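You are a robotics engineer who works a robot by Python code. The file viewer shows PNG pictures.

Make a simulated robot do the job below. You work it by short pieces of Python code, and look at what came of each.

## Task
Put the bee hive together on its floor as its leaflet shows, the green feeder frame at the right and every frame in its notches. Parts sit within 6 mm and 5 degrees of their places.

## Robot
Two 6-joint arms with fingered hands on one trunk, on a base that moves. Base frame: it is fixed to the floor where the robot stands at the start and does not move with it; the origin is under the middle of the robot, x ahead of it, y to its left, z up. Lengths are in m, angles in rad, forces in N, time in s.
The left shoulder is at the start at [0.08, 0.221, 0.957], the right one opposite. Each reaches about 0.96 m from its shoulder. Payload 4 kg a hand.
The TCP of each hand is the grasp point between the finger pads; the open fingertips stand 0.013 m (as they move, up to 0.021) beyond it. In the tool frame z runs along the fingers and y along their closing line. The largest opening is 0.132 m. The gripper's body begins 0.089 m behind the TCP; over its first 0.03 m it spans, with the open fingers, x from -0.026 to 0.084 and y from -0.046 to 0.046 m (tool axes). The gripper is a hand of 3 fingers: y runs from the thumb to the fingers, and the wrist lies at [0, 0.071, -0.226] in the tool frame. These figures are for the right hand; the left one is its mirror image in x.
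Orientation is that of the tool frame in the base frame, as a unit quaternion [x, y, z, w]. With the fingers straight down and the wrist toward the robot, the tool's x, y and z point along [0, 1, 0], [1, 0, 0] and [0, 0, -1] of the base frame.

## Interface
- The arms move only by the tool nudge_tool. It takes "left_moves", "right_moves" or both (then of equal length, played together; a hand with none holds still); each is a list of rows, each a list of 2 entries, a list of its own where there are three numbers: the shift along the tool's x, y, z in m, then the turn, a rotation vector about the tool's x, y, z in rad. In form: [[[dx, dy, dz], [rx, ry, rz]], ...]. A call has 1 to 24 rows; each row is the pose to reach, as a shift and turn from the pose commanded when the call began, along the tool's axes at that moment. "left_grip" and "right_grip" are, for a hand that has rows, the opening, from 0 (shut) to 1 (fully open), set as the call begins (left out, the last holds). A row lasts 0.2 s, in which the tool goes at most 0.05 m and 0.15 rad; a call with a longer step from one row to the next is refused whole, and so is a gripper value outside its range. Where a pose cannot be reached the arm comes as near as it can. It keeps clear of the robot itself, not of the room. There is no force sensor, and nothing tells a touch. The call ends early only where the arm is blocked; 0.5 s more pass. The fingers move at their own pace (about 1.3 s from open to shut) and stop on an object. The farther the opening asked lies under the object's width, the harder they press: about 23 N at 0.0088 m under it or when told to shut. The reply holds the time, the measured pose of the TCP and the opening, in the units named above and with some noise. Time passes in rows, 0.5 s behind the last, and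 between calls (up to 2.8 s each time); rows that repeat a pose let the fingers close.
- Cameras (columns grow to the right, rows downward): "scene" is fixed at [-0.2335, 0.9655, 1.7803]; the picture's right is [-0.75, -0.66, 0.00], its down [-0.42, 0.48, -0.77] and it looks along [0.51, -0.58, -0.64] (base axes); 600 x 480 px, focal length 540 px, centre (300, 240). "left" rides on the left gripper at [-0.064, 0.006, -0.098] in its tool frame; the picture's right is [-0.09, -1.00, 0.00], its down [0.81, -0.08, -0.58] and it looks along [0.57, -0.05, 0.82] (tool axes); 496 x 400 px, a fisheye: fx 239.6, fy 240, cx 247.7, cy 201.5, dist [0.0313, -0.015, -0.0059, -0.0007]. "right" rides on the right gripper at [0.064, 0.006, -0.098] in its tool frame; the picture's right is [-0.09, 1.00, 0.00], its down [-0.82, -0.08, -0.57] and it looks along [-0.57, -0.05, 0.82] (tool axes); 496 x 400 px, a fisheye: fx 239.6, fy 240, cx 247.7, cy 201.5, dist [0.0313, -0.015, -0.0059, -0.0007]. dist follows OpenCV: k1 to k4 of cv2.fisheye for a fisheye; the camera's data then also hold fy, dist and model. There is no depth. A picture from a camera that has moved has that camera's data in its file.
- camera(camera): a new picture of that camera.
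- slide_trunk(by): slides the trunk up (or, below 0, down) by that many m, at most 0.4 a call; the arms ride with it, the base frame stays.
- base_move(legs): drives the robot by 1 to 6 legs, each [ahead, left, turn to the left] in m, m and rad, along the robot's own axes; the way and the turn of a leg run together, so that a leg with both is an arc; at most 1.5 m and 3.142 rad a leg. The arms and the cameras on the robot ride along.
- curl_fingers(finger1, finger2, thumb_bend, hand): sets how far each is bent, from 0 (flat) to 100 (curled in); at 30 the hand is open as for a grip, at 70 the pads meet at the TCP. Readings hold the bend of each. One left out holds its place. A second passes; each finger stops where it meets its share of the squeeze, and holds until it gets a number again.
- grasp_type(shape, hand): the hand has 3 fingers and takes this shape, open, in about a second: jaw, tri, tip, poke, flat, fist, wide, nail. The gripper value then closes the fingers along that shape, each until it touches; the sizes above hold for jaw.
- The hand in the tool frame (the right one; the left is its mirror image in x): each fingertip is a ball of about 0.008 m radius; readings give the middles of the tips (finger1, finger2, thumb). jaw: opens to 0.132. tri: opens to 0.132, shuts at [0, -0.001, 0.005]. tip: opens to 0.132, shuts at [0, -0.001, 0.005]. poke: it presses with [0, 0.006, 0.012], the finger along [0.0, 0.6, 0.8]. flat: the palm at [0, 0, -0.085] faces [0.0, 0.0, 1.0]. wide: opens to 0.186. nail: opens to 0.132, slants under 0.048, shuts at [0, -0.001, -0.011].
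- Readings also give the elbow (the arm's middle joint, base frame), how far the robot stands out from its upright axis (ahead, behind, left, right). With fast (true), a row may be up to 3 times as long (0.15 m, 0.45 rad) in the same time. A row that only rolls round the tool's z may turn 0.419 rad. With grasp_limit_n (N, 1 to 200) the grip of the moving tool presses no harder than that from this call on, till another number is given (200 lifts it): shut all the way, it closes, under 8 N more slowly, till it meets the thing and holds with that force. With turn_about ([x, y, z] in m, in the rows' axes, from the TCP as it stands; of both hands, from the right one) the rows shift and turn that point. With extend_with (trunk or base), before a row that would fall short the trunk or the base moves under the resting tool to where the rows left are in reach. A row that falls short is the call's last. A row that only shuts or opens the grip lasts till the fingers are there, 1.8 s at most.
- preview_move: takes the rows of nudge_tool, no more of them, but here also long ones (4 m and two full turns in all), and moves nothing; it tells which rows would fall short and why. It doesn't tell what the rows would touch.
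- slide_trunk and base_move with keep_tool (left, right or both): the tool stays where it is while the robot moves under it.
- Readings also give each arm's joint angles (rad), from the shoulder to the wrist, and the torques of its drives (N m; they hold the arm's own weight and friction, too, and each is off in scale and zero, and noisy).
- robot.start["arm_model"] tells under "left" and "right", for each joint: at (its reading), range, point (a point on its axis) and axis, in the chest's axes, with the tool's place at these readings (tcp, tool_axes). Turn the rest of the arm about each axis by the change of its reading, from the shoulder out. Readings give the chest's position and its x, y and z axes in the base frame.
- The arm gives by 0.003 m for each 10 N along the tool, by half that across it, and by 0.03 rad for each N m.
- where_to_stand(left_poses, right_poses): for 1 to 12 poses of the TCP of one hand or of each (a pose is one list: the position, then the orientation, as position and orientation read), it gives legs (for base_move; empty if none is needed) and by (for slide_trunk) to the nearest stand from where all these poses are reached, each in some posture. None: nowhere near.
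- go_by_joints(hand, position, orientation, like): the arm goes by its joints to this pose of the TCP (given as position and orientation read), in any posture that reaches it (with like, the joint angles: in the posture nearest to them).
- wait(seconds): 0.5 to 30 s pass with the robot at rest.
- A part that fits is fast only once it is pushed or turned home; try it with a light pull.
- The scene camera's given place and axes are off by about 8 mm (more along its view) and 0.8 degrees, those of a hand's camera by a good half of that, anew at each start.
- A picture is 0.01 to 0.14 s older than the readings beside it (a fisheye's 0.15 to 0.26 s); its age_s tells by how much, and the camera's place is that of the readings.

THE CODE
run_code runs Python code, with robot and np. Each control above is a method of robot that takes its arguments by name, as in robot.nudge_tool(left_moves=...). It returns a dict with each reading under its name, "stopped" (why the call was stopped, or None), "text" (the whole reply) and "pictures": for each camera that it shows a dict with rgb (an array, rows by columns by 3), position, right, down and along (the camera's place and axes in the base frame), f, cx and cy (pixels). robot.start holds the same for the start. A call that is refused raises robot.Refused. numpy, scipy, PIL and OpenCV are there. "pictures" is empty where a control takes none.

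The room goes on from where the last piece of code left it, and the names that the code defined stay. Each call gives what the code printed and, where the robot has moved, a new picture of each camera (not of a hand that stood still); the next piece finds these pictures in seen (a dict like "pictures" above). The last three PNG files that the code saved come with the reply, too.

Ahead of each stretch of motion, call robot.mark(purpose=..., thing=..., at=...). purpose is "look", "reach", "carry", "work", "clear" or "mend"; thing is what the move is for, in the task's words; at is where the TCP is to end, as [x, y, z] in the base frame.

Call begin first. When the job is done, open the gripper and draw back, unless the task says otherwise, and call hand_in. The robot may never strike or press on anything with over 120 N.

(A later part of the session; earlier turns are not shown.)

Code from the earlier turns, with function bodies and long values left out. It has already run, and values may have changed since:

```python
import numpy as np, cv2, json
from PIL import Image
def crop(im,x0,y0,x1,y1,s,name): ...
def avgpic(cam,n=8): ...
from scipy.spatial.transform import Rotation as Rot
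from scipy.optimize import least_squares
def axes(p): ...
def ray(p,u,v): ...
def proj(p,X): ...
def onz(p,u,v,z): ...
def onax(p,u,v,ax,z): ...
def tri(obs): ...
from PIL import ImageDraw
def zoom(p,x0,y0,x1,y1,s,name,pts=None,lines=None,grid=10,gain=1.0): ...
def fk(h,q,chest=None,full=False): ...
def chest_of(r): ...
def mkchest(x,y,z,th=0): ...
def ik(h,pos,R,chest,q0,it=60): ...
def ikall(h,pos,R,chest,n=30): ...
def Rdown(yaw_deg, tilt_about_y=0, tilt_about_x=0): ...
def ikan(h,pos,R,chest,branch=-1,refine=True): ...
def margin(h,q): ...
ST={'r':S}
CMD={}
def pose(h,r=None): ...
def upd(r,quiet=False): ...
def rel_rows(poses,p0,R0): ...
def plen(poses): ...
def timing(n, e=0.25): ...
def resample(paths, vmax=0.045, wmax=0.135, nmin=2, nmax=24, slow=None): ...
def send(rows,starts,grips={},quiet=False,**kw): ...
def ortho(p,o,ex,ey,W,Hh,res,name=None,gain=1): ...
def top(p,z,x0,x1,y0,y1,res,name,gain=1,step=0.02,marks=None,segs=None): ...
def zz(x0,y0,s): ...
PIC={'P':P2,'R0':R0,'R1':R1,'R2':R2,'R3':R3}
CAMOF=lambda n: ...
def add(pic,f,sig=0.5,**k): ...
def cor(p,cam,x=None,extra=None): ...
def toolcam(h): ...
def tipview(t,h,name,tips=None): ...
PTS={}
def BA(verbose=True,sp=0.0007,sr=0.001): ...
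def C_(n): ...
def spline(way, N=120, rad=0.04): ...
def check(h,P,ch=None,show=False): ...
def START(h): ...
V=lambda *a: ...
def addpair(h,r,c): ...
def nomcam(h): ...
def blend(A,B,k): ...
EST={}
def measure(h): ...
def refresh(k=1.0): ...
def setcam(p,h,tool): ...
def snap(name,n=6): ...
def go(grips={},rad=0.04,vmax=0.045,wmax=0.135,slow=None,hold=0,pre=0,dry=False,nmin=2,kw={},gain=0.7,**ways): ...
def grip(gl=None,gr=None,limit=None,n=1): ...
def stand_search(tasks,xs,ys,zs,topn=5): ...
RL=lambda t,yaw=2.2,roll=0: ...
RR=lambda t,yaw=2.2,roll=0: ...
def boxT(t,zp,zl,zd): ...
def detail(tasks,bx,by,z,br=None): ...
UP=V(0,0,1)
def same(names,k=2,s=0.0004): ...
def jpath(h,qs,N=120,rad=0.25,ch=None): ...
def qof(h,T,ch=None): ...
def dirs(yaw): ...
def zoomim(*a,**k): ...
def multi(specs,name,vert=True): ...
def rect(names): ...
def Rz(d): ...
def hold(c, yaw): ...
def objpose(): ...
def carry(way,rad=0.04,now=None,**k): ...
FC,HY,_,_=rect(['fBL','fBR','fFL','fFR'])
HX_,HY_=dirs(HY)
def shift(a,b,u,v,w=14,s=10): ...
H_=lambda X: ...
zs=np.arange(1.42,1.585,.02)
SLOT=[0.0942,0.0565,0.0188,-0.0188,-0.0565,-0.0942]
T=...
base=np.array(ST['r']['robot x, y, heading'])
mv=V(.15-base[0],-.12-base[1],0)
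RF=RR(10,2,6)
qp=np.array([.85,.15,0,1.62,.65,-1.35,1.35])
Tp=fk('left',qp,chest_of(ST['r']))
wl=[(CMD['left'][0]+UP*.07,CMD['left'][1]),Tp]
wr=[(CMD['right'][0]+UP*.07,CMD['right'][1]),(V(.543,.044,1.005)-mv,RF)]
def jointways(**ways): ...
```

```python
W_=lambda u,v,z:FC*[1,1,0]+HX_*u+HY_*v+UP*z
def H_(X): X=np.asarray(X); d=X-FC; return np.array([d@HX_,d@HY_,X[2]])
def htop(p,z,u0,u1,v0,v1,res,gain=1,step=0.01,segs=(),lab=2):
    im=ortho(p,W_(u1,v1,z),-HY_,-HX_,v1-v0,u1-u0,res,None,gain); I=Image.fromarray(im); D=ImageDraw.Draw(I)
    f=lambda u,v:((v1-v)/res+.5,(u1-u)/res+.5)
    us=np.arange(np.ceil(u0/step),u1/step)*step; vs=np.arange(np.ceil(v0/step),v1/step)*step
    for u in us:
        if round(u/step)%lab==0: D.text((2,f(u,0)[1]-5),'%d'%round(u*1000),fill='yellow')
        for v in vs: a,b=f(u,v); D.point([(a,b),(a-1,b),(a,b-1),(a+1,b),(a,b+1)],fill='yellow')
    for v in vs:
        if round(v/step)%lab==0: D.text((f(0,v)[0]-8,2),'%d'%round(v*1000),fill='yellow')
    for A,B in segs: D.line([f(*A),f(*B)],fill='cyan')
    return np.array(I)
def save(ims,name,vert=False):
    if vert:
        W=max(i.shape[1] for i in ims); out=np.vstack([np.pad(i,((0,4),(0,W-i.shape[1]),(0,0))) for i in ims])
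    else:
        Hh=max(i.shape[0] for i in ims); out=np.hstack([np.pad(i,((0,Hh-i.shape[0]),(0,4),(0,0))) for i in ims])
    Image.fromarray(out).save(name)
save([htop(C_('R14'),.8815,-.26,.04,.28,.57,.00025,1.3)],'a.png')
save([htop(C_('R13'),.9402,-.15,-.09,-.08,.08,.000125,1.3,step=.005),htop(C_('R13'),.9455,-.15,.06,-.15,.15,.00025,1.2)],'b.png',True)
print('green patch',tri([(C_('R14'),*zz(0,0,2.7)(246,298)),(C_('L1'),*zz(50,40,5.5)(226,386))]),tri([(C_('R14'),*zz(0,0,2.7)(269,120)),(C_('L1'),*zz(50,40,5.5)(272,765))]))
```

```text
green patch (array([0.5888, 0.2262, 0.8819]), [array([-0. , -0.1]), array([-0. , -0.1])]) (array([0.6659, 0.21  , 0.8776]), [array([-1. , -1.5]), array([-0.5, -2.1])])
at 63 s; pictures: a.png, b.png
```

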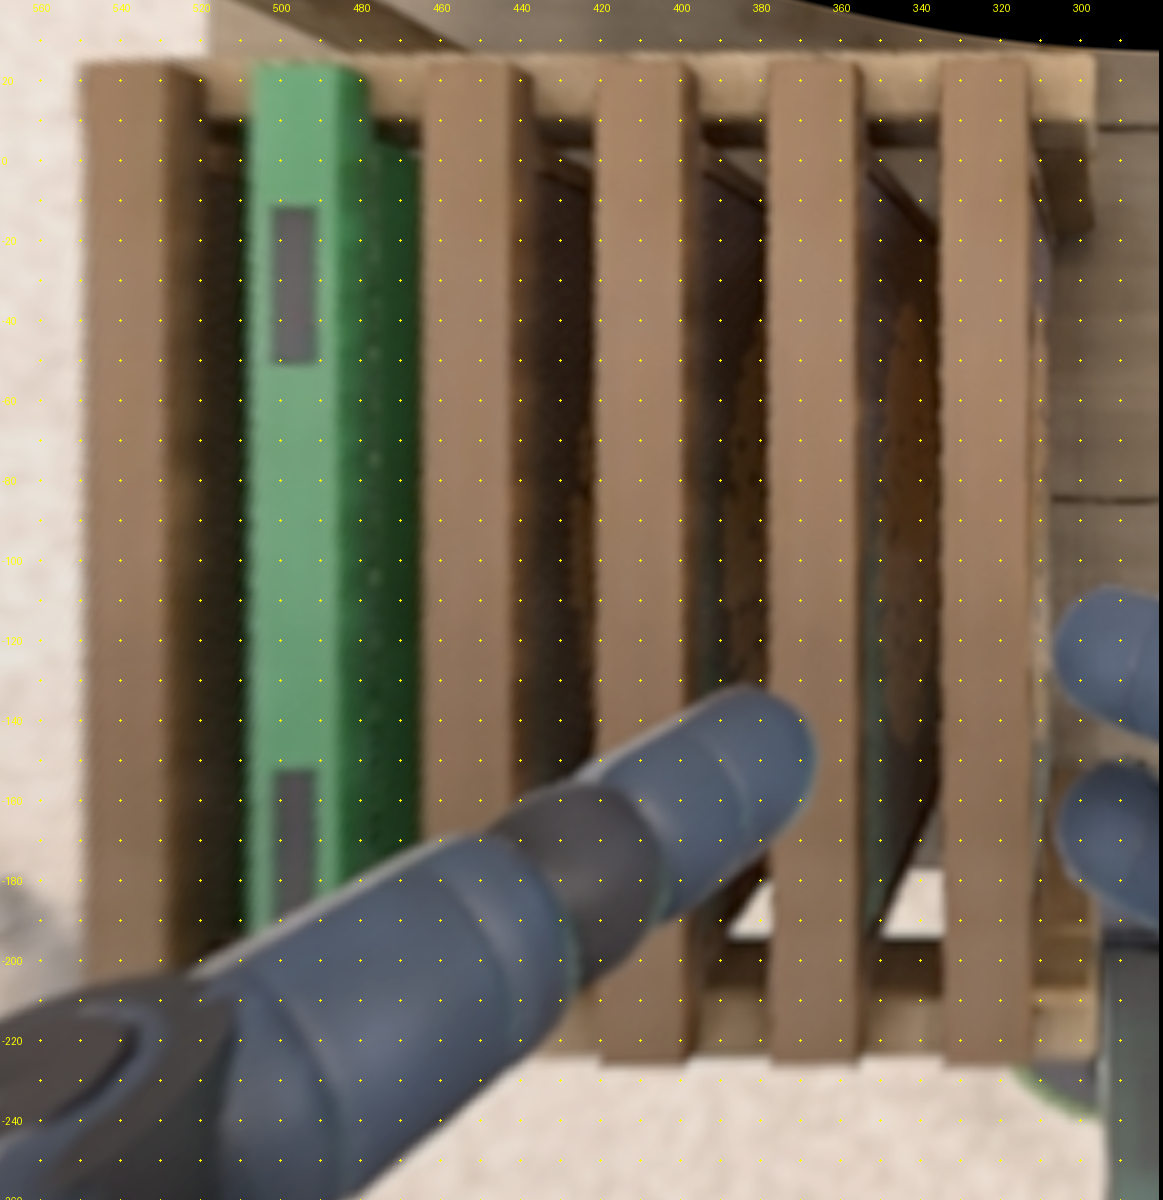

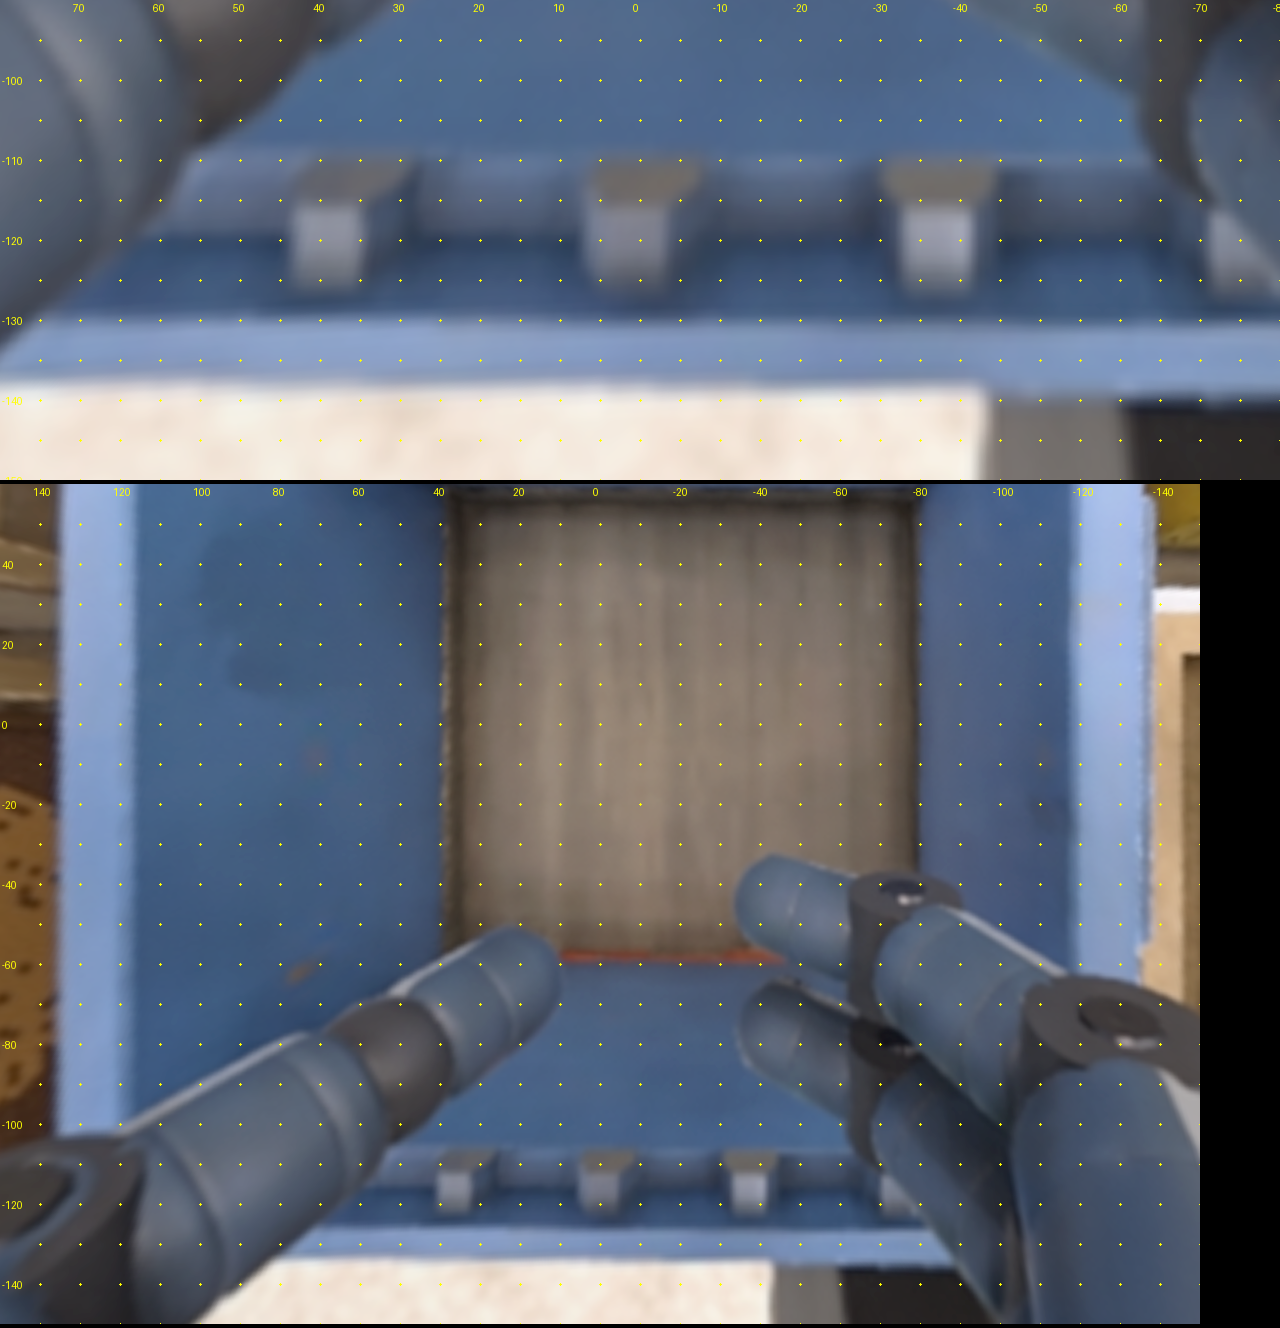

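```python
ZR=0.8818
def tcp_for(ctop,R,d_thumb,w=0.022):
    # TCP that puts the pinch's middle on the bar's middle line, the thumb's centre d_thumb under the top
    th=R@V(0,-(w/2+.0075),.004); mid=R@V(0,0,.0045)
    return V(ctop[0]-mid[0],ctop[1]-mid[1],ctop[2]-d_thumb-th[2])
def tips(h):
    p,R=EST[h]; return np.array([H_(p+R@np.array(t)) for t in ST['r'][h+'_fingertips']])
def barfit(p,z,v0,us,w=0.022,span=0.004,verbose=True):
    # finds both long edges of a bar's top face near the line v=v0(u); returns v at u=0 and slope
    out=[]; g=p['rgb'].astype(np.float32); dv=np.arange(-span-.002,span+.00201,.0001)
    for u in us:
        row=[u]
        for sg in (1,-1):
            vv=(v0(u) if callable(v0) else v0)+sg*w/2+sg*dv
            X=FC*[1,1,0]+UP*z+vv[None,:,None]*HY_+(u+np.linspace(-.008,.008,17))[:,None,None]*HX_
            uv=proj(p,X).astype(np.float32); pr=cv2.remap(g,uv[...,0],uv[...,1],cv2.INTER_CUBIC).mean(0)
            gr=np.linalg.norm(cv2.GaussianBlur(np.gradient(pr,axis=0),(1,0),sigmaX=0,sigmaY=3),axis=1); gr[:20]=0; gr[-20:]=0
            i=gr.argmax(); row+=[vv[i],gr[i]]
        out.append(row)
    out=np.array(out)
    if verbose:
        for r_ in out: print('   u %.0f  L %.1f (%.1f)  R %.1f (%.1f)  w %.1f  mid %.1f'%(r_[0]*1e3,r_[1]*1e3,r_[2],r_[3]*1e3,r_[4],(r_[1]-r_[3])*1e3,(r_[1]+r_[3])*500))
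    return out
RF=RR(10,HY+0.2,6)
fr=W_(-.1008,.3240,ZR); g=tcp_for(fr,RF,.004); print(g)
go(right=[(g+UP*.06,RF),(g+UP*.02,RF)],vmax=0.03)
snap('Rt'); print(tips('right')*1000)
save([htop(C_('Rt'),ZR,-.24,.0,.27,.40,.0002,1.3)],'a.png')
```

```text
[0.5443 0.0463 0.8798]
t 64.5 rows 4 stopped None chest z 1.567
   right [0.5443 0.0466 0.9012] err mm [0.  0.4 1.4] deg [-0.08 -0.14 -0.02] w 0.0286 q [-0.81  0.09  0.    1.35 -2.52  0.83 -1.15]
[[ -88.2763  303.1772  896.105 ]
 [-111.6     302.7974  891.9049]
 [-101.2438  347.0218  900.1657]]
at 65 s; pictures: scene, right, a.png
```

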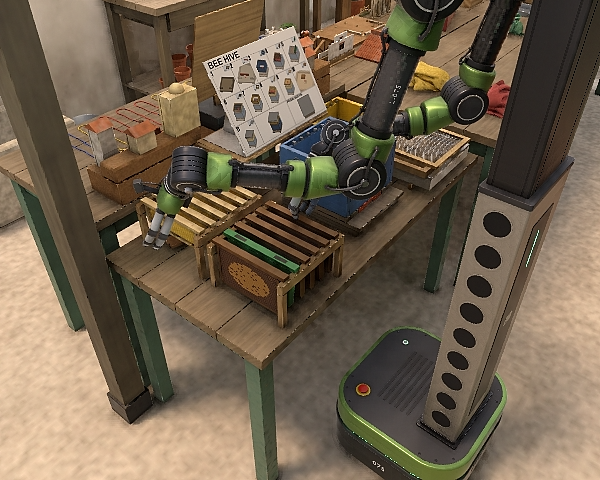

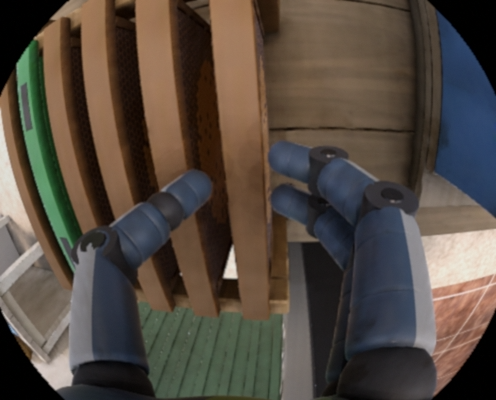

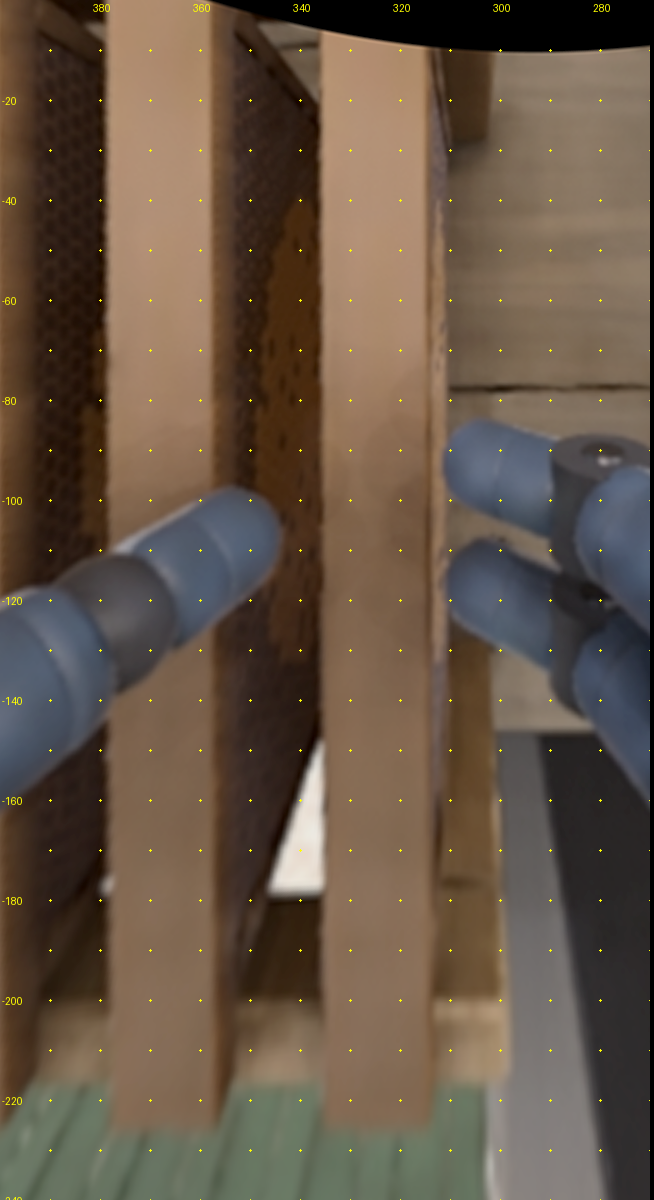

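```python
fr=W_(-.1008,.3250,ZR); g=tcp_for(fr,RF,.0045)
go(right=[(g,RF)],vmax=0.012)
print(tips('right')*1000)
tz=tips('right')[2,2]
if tz<ZR-0.002:
    grip(gr=0); print(tips('right')*1000)
snap('Ra')
save([htop(C_('Ra'),ZR,-.24,.0,.27,.40,.0002,1.3)],'a.png')
```

```text
t 65.6 rows 3 stopped None chest z 1.567
   right [0.5439 0.0467 0.8802] err mm [-0.4 -0.6  0.9] deg [-0.07 -0.13 -0.01] w 0.0285 q [-0.81  0.11  0.    1.26 -2.48  0.77 -1.21]
[[ -88.6988  303.2765  875.0586]
 [-112.0227  302.8973  870.8593]
 [-102.7518  346.8551  879.5226]]
t 66.8 right [0.5443 0.048  0.8788] w 0.0198 [[0.0119, 0.0171, 0.0049], [-0.0112, 0.0176, 0.0048], [0.0, -0.0159, 0.0027]] [-1.11, 12.29, -0.19, 7.53, 0.1, -0.37, 0.08]
[[ -88.6425  308.7923  874.3655]
 [-111.3879  308.1945  870.346 ]
 [-101.4692  341.3397  877.7702]]
at 67 s; pictures: scene, right, a.png
```

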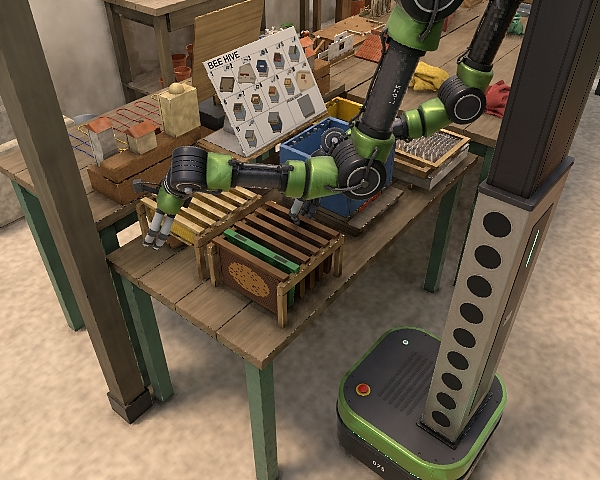

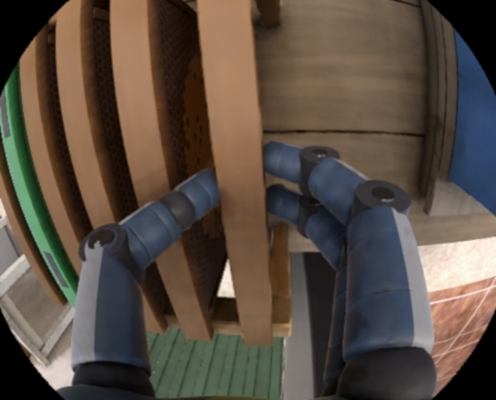

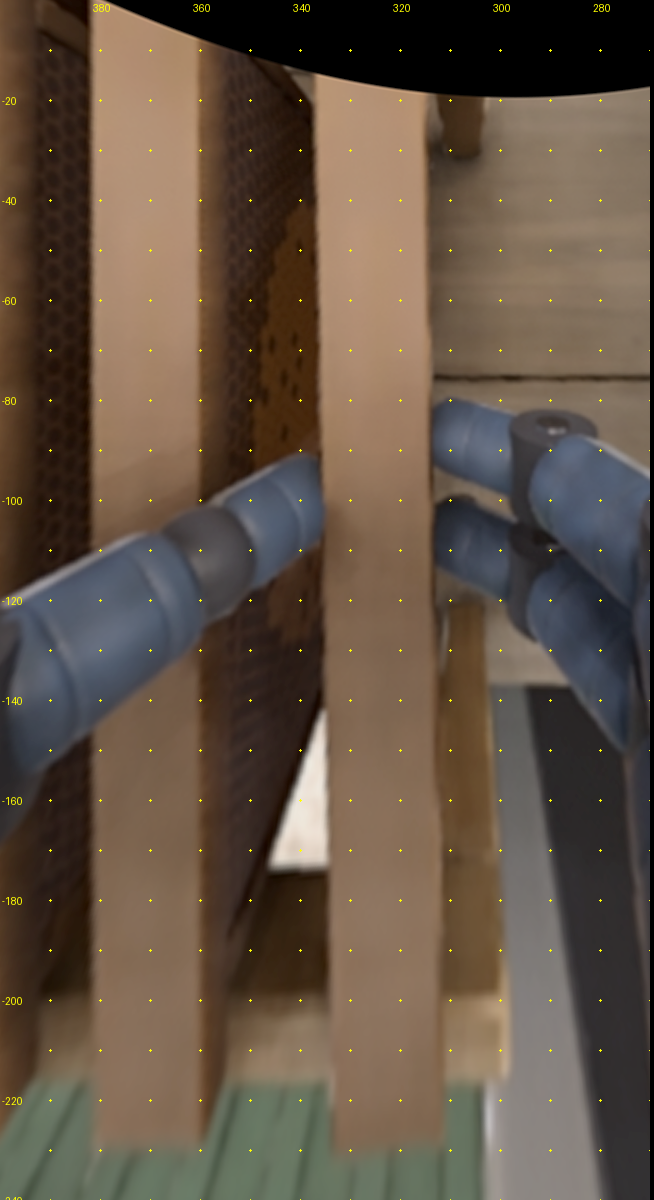

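```python
robot.mark(purpose='carry',thing='brown frame',at=W_(0,SLOT[1],.942).tolist())
Ta=EST['right']
go(right=[(CMD['right'][0]+UP*.04,CMD['right'][1])],vmax=0.018)
snap('Rb'); snap('P7'); print(ST['r']['right_fingertips'],ST['r']['right_joint torques'])
def inhand_view(p,T0,z,*a,**k):
    # the picture as if the hand stood at T0
    q=dict(p); setcam(q,CAMH,T0); return htop(cor(q,CAMH),z,*a,**k)
CAMH='right'
save([inhand_view(PIC['Ra'],Ta,ZR,-.24,.0,.29,.36,.0002,1.3),inhand_view(PIC['Rb'],Ta,ZR,-.24,.0,.29,.36,.0002,1.3),zoomim(PIC['P7'],250,150,360,300,6)],'a.png')
```

```text
t 68.0 rows 3 stopped None chest z 1.567
   right [0.5442 0.048  0.9185] err mm [ 0.2  1.2 -1.4] deg [ 0.03 -0.02 -0.  ] w 0.0198 q [-0.81  0.08  0.    1.41 -2.55  0.87 -1.11]
[[0.0119, 0.0171, 0.0049], [-0.0112, 0.0176, 0.0048], [0.0, -0.0159, 0.0027]] [-0.88, 13.59, -0.22, 8.06, 0.01, -0.37, 0.14]
at 68 s; pictures: scene, right, a.png
```

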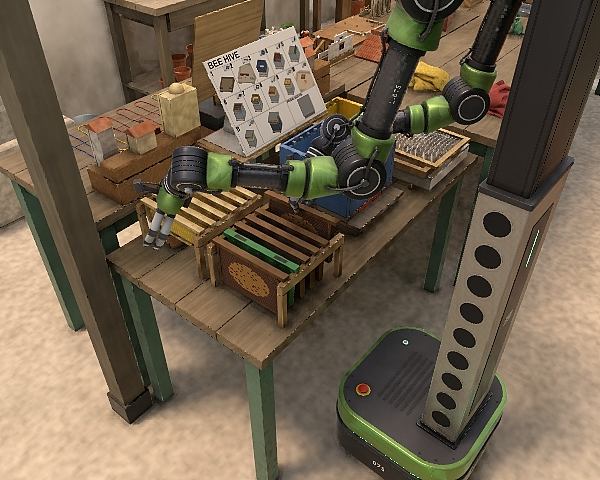

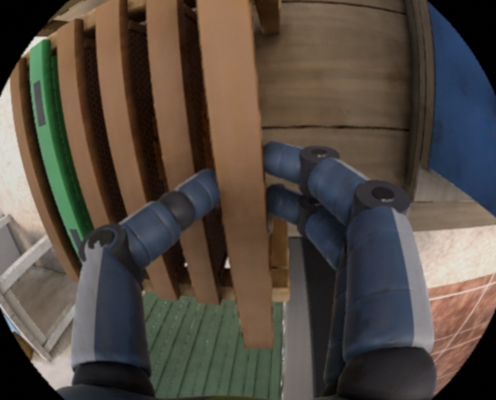

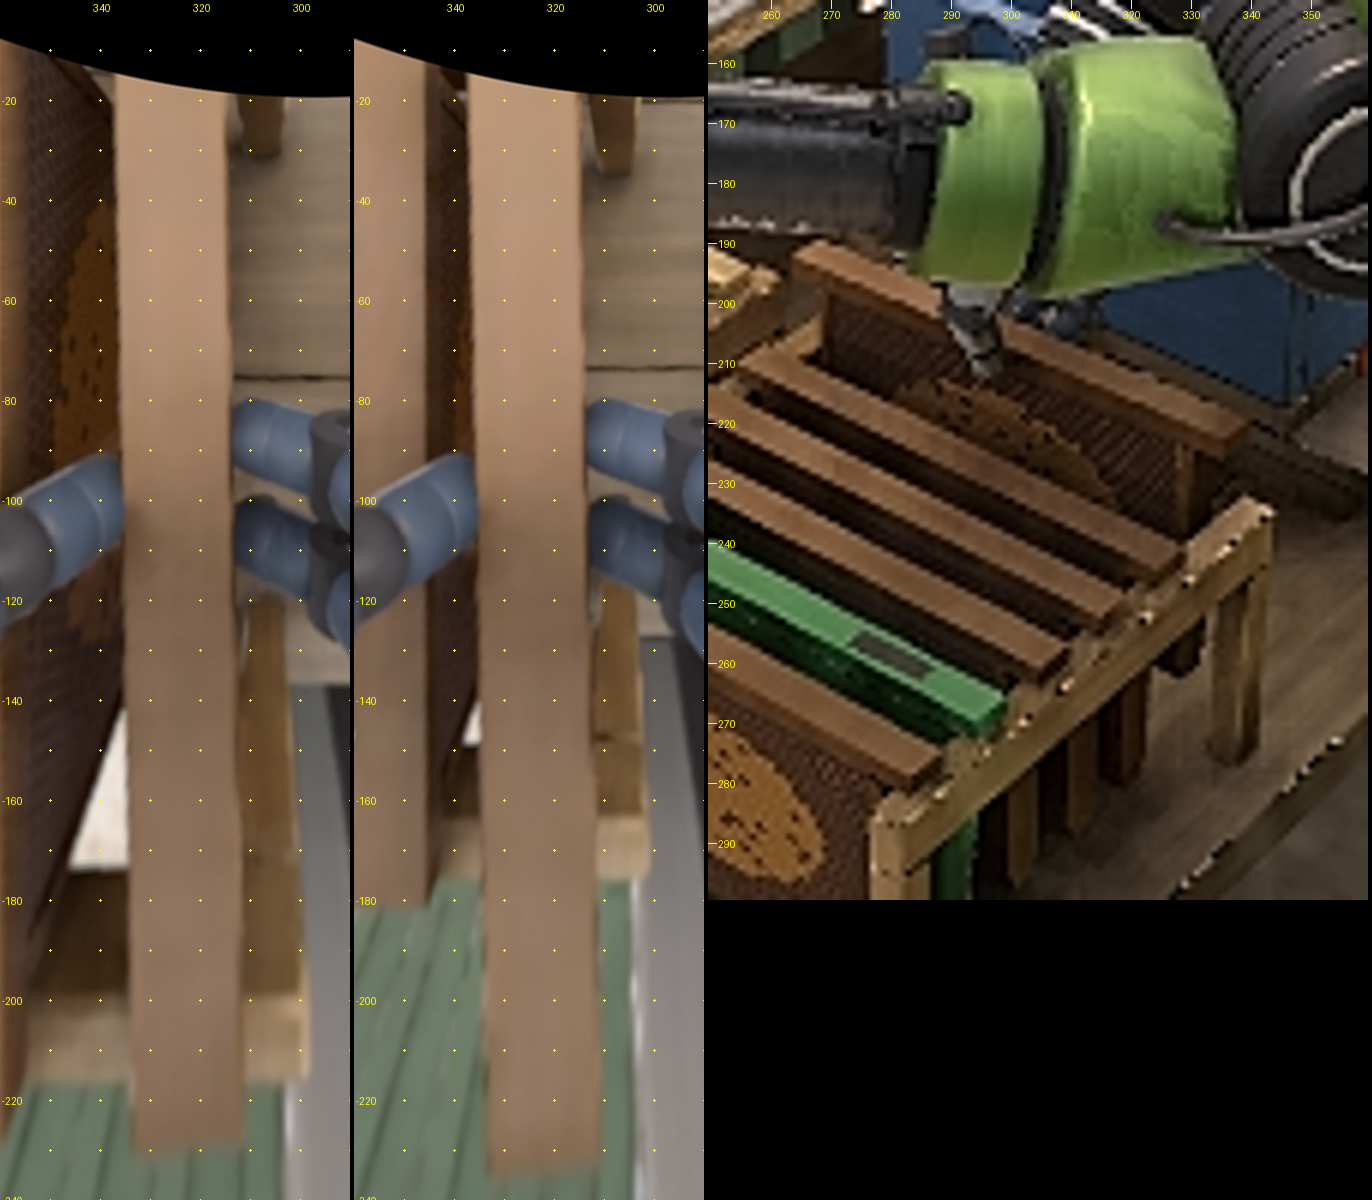

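```python
def endfit(p,z,v,u0,span=0.012):
    g=p['rgb'].astype(np.float32); uu=u0+np.arange(-span,span,.0001)
    X=FC*[1,1,0]+UP*z+uu[None,:,None]*HX_+(v+np.linspace(-.007,.007,15))[:,None,None]*HY_
    uv=proj(p,X).astype(np.float32); pr=cv2.remap(g,uv[...,0],uv[...,1],cv2.INTER_CUBIC).mean(0)
    gr=np.linalg.norm(cv2.GaussianBlur(np.gradient(pr,axis=0),(1,0),sigmaX=0,sigmaY=5),axis=1); gr[:15]=0; gr[-15:]=0
    return uu[gr.argmax()],gr.max()
GR={}
def fit_inhand(name,h,T0,uc,vc,z0,show='a.png',front=None,span=0.0035):
    q=dict(PIC[name]); setcam(q,h,T0); q=cor(q,h)
    us=uc+np.array([.072,.055,.04,-.045,-.065,-.085,-.105])
    E=barfit(q,z0,vc,us,span=span,verbose=False)
    k=np.polyfit(np.r_[E[:,0],E[:,0]],np.r_[E[:,1]-.011,E[:,3]+.011],1)
    E=barfit(q,z0,lambda u:np.polyval(k,u),us,span=0.002,verbose=False)
    ue,ge=endfit(q,z0,np.polyval(k,uc-.125),uc-.128) if front is None else (front,0)
    def model(x): return W_(uc,x[0],z0+x[1]),Rz(HY+x[2])@Rot.from_euler('y',x[3],degrees=True).as_matrix()
    def res(x):
        c,R=model(x); out=[]
        def hit(u,v):
            o=q['position']; d=W_(u,v,z0)-o; return R.T@(o+d*((c-o)@R[:,2])/(d@R[:,2])-c)
        for u,vl,_,vr,_ in E: out+=[(hit(u,vl)[1]-.011)/.0004,(hit(u,vr)[1]+.011)/.0004]
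        out+=[(hit(ue,np.polyval(k,ue))[0]+.125)/.0007,x[1]/.001,x[3]/3]
        return np.array(out)
    s=least_squares(res,[vc,0,0,0],loss='soft_l1',x_scale=[.001,.001,1,1]); c,R=model(s.x)
    print(' in hand: dv %.1f mm dz %.1f mm yaw %.2f pitch(front up) %.2f; end %.1f; res'%((s.x[0]-vc)*1e3,s.x[1]*1e3,s.x[2],s.x[3],(ue-uc)*1e3),res(s.x).round(1))
    GR[h]=(T0[1].T@(c-T0[0]),T0[1].T@R)
    cs=[c+R@V(a,b,0) for a,b in [(.125,.011),(-.125,.011),(-.125,-.011),(.125,-.011)]]
    cs=[H_(q['position']+(X-q['position'])*(z0-q['position'][2])/(X[2]-q['position'][2]))[:2] for X in cs]
    return htop(q,z0,uc-.145,uc+.095,vc-.03,vc+.03,.0002,1.3,segs=[(cs[0],cs[1]),(cs[1],cs[2]),(cs[2],cs[3])])
def hand_for(h,c,R):
    t,A=GR[h]; Rt=R@A.T; return c-Rt@t,Rt
def frame_now(h):
    p,R=EST[h]; c=p+R@GR[h][0]; Rf=R@GR[h][1]; return H_(c+Rf[:,0]*.125)*1000,H_(c-Rf[:,0]*.125)*1000
im=fit_inhand('Rb','right',Ta,-.1008,.325,ZR); save([im],'a.png')
BOXU,BOXV,BOXYAW,ZB=0.0005,-0.0003,-0.2,0.9452
def slot(i,z): return W_(BOXU,BOXV+SLOT[i],z),Rz(HY+BOXYAW)
T1=hand_for('right',*slot(1,ZB+.165)); T2=hand_for('right',*slot(1,ZB+.028))
c=CMD['right']; wr=[(V(*c[0][:2],1.05),c[1]),(T1[0]+HY_*.16-HX_*.035+UP*.005,T1[1]),T1,T2]
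rows=go(right=wr,rad=[0,.04,.05,.025,0],dry=True)
for p,R in rows['right']: print(H_(p)*1000)
```

```text
in hand: dv -0.5 mm dz 0.5 mm yaw 1.65 pitch(front up) 2.02; end -133.3; res [ 0.4 -1.   0.  -0.  -0.3  0.4  4.9  2.  -0.6 -0.6 -1.5 -0.6  2.  -0.1  0.   0.5  0.7]
 check right min margin 0.22 at 3/14 lowest elbow [ 0.2667 -0.341   1.1923]
rows 14 every row is in reach
[-101.7089  324.9516  937.6457]
[-101.7089  324.9516  971.3345]
[-101.5974  324.7707 1015.7809]
[ -92.0691  309.3134 1055.6454]
[ -71.6879  276.2499 1077.8327]
[ -50.7913  241.352  1096.8437]
[ -33.717   201.578  1108.2926]
[ -22.3029  158.267  1109.8792]
[ -12.7081  114.4052 1108.5085]
[  -3.1562   70.739  1105.5795]
[  -0.1432   56.9653 1066.5727]
[  -0.1432   56.9653 1022.1211]
[ -0.1432  56.9653 988.4324]
[ -0.1432  56.9653 969.7135]
at 68 s; pictures: scene, a.png
```

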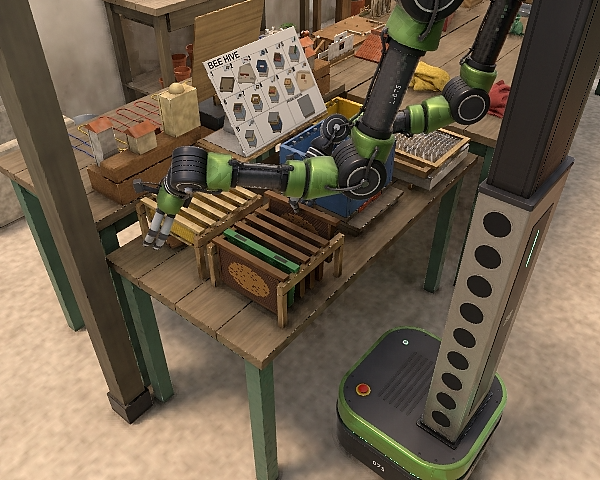

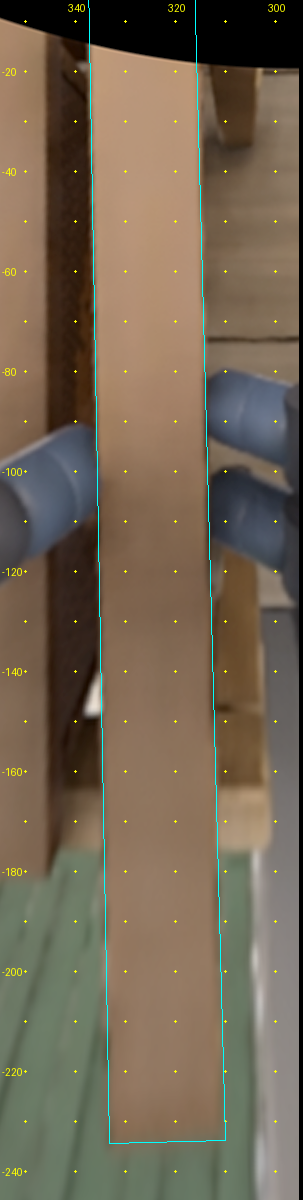

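```python
def slow_near(pts,vslow=0.018,vfast=0.042,r=0.035):
    return lambda h,i,p:vslow+(vfast-vslow)*min(1,min(np.linalg.norm(p-q) for q in pts)/r/2)
go(right=wr,rad=[0,.04,.05,.015,0],slow=slow_near([T1[0],T2[0]]),hold=1)
snap('Rc'); snap('P7'); print(frame_now('right'))
im=fit_inhand('Rc','right',Ta,-.1008,.325,ZR); print(frame_now('right'))
zt=np.mean([f[2] for f in frame_now('right')])/1000
save([htop(C_('Rc'),ZB-.005,-.15,.1,-.02,.15,.00022,1.3),htop(C_('Rc'),zt,-.15,.1,.02,.09,.00022,1.3),im],'a.png')
zoom(C_('P7'),265,90,415,245,7,'b.png')
```

```text
t 72.0 rows 19 stopped None chest z 1.5672
   right [ 0.6553 -0.2157  0.9676] err mm [ 0.7  1.1 -2.1] deg [0.2  0.17 0.04] w 0.0198 q [-0.09 -0.    0.    1.65 -2.34  1.42 -1.61]
(array([126.2019,  56.8735, 970.7083]), array([-123.7961,   57.5724,  971.4047]))
 in hand: dv -0.1 mm dz -0.1 mm yaw 1.80 pitch(front up) 3.65; end -138.5; res [-0.  -0.3 -0.3  0.5 -0.6  0.5  0.2  0.9  1.1 -2.4  1.7 -1.1  0.2 -1.   0.3 -0.1  1.2]
(array([126.1729,  57.6415, 966.6053]), array([-123.7046,   57.6752,  974.431 ]))
at 72 s; pictures: scene, right, a.png, b.png
```

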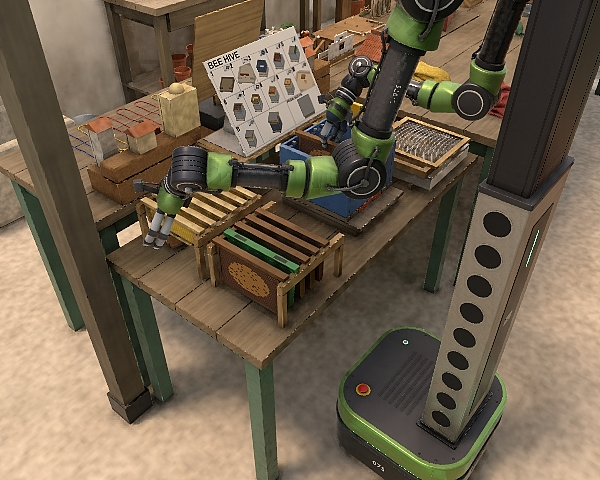

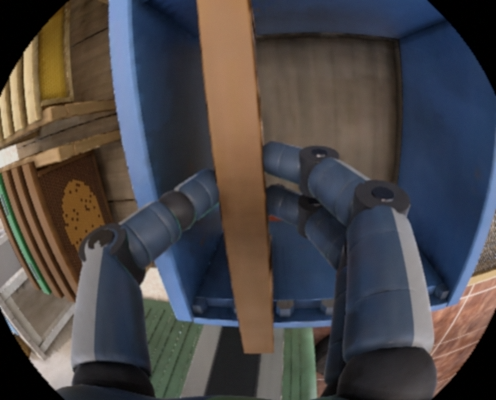

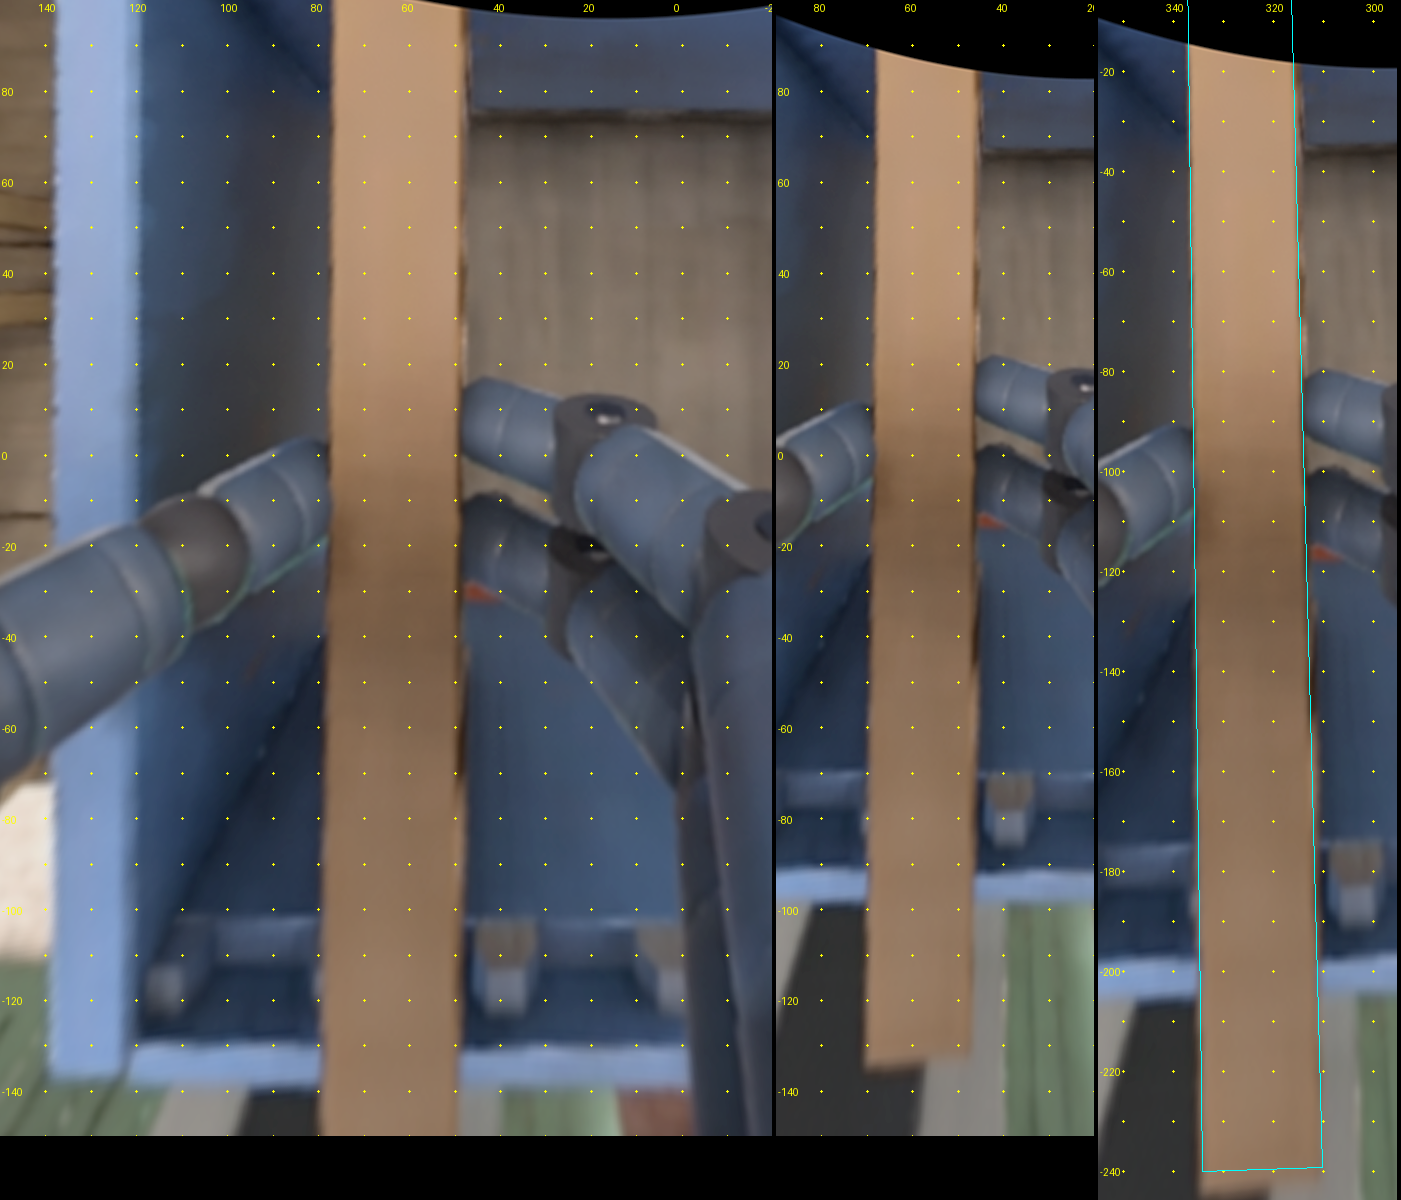

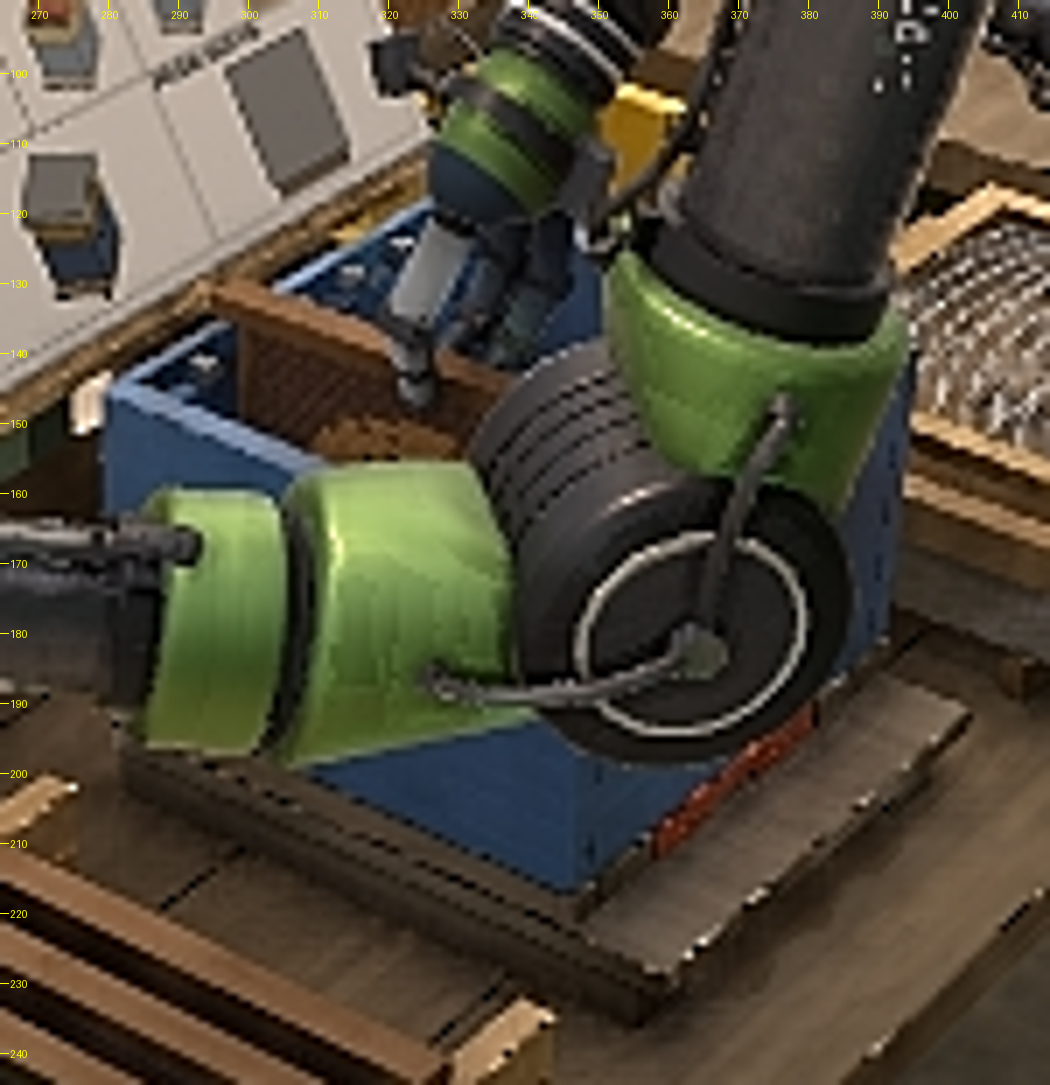

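```python
def boxpts(z=None,u=None,v=None,yaw=None,hgt=.16):
    z=ZB if z is None else z; c=W_(BOXU if u is None else u,BOXV if v is None else v,z); R=Rz(HY+(BOXYAW if yaw is None else yaw)); D={}
    for n,(a,b) in dict(BL=(1,1),BR=(1,-1),FL=(-1,1),FR=(-1,-1)).items():
        D[n]=c+R@V(.135*a,.135*b,0); D['i0'+n]=c+R@V(.117*a,.117*b,-hgt); D['j'+n]=c+R@V(.135*a,.117*b,0)
    for i in range(7):
        D['kf%d'%i]=c+R@V(-.1222,.113-.03767*i,-.0052); D['kb%d'%i]=c+R@V(.1222,.113-.03767*i,-.0052)
    return D
bp=list(boxpts().values())
multi([(C_('Rc'),165,275,475,345,4.4,dict(gain=1.5,pts=bp)),(C_('Rc'),250,10,470,80,5,dict(gain=1.5,pts=bp)),(C_('R13'),150,215,350,275,6,dict(gain=1.3,pts=bp))],'a.png')
print(PIC['Rc']['tool'][0],pose('right')[0],fk('right',ST['r']['right_joint angles'],chest_of(ST['r']))[0])
for n in ('R13','R14','Rt','Ra','Rb','Rc','R7','R10'):
    r=PIC[n]['reading']; print(n,(PIC[n]['tool'][0]-fk('right',r['right_joint angles'],chest_of(r))[0])*1000,(PIC[n]['tool'][0]-pose('right',r)[0])*1000)
```

```text
[ 0.6553 -0.2157  0.9676] [ 0.6551 -0.2162  0.9673] [ 0.6532 -0.2161  0.9693]
R13 [ 1.1826  0.6663 -1.1542] [ 0.387   0.2392 -0.0512]
R14 [ 1.7149  0.2129 -0.8951] [ 0.2713 -0.3168  0.6261]
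Rt [ 0.513  -0.194  -1.3699] [0.2351 0.0213 0.4367]
Ra [ 1.0939  0.0983 -1.0241] [-0.0428 -0.9169 -0.7981]
Rb [ 1.2784  0.839  -0.7392] [-0.3992 -0.4666 -0.1037]
Rc [ 2.0823  0.4172 -1.7411] [0.1724 0.5011 0.2746]
R7 [ 1.1195  0.6551 -1.2939] [-0.0475 -0.3943  0.6151]
R10 [ 1.5377 -0.4771 -0.2226] [ 1.2161  0.2286 -0.7135]
at 72 s; pictures: a.png
```

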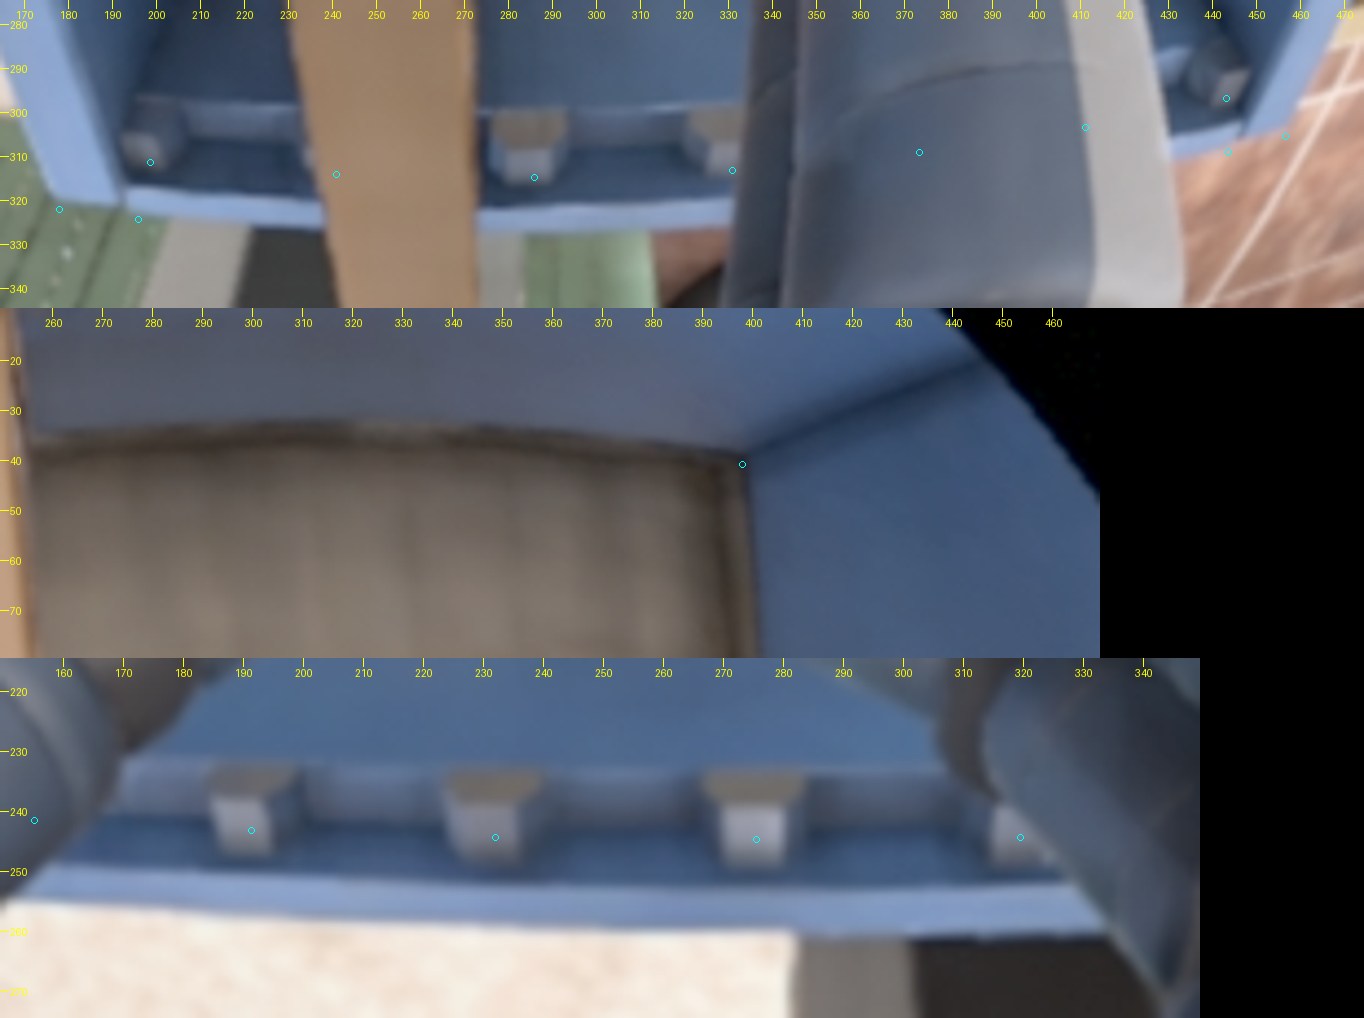

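```python
print(PIC['Rc']['age_s'],EST['right'][0]); measure('right'); snap('Rd'); snap('P8'); print(PIC['Rd']['age_s'],EST['right'][0])
print([shift(PIC['Rc'],PIC['Rd'],u,v,10,5) for u,v in [(286,310),(398,40),(185,310),(260,352)]])
print('scene box',[shift(PIC['P6'],PIC['P8'],u,v,6,3) for u,v in [(281,146),(347,214),(388,183)]])
# fixed things seen from the present stand against their earlier positions
pts=[PTS[n] for n in ('lFL','fFL','t1','t2')]+[boxpts()[n] for n in ('FL','jFL')]+[boxpts()['FL']-UP*.16]
multi([(C_('R14'),370,130,496,210,8,dict(gain=1.3,pts=pts)),(C_('Rt'),400,150,496,230,8,dict(gain=1.3,pts=pts))],'a.png')
```

```text
0.186 [ 0.6553 -0.2157  0.9676]
0.186 [ 0.6553 -0.2157  0.9676]
[(array([0.1, 0. ]), 1.0), (array([-0., -0.]), 1.0), (array([ 0. , -0.1]), 1.0), (array([-0.,  0.]), 1.0)]
scene box [(array([ 0., -0.]), 0.99), (array([0.1, 0. ]), 0.89), (array([ 0.1, -0.1]), 0.52)]
at 72 s; pictures: a.png
```

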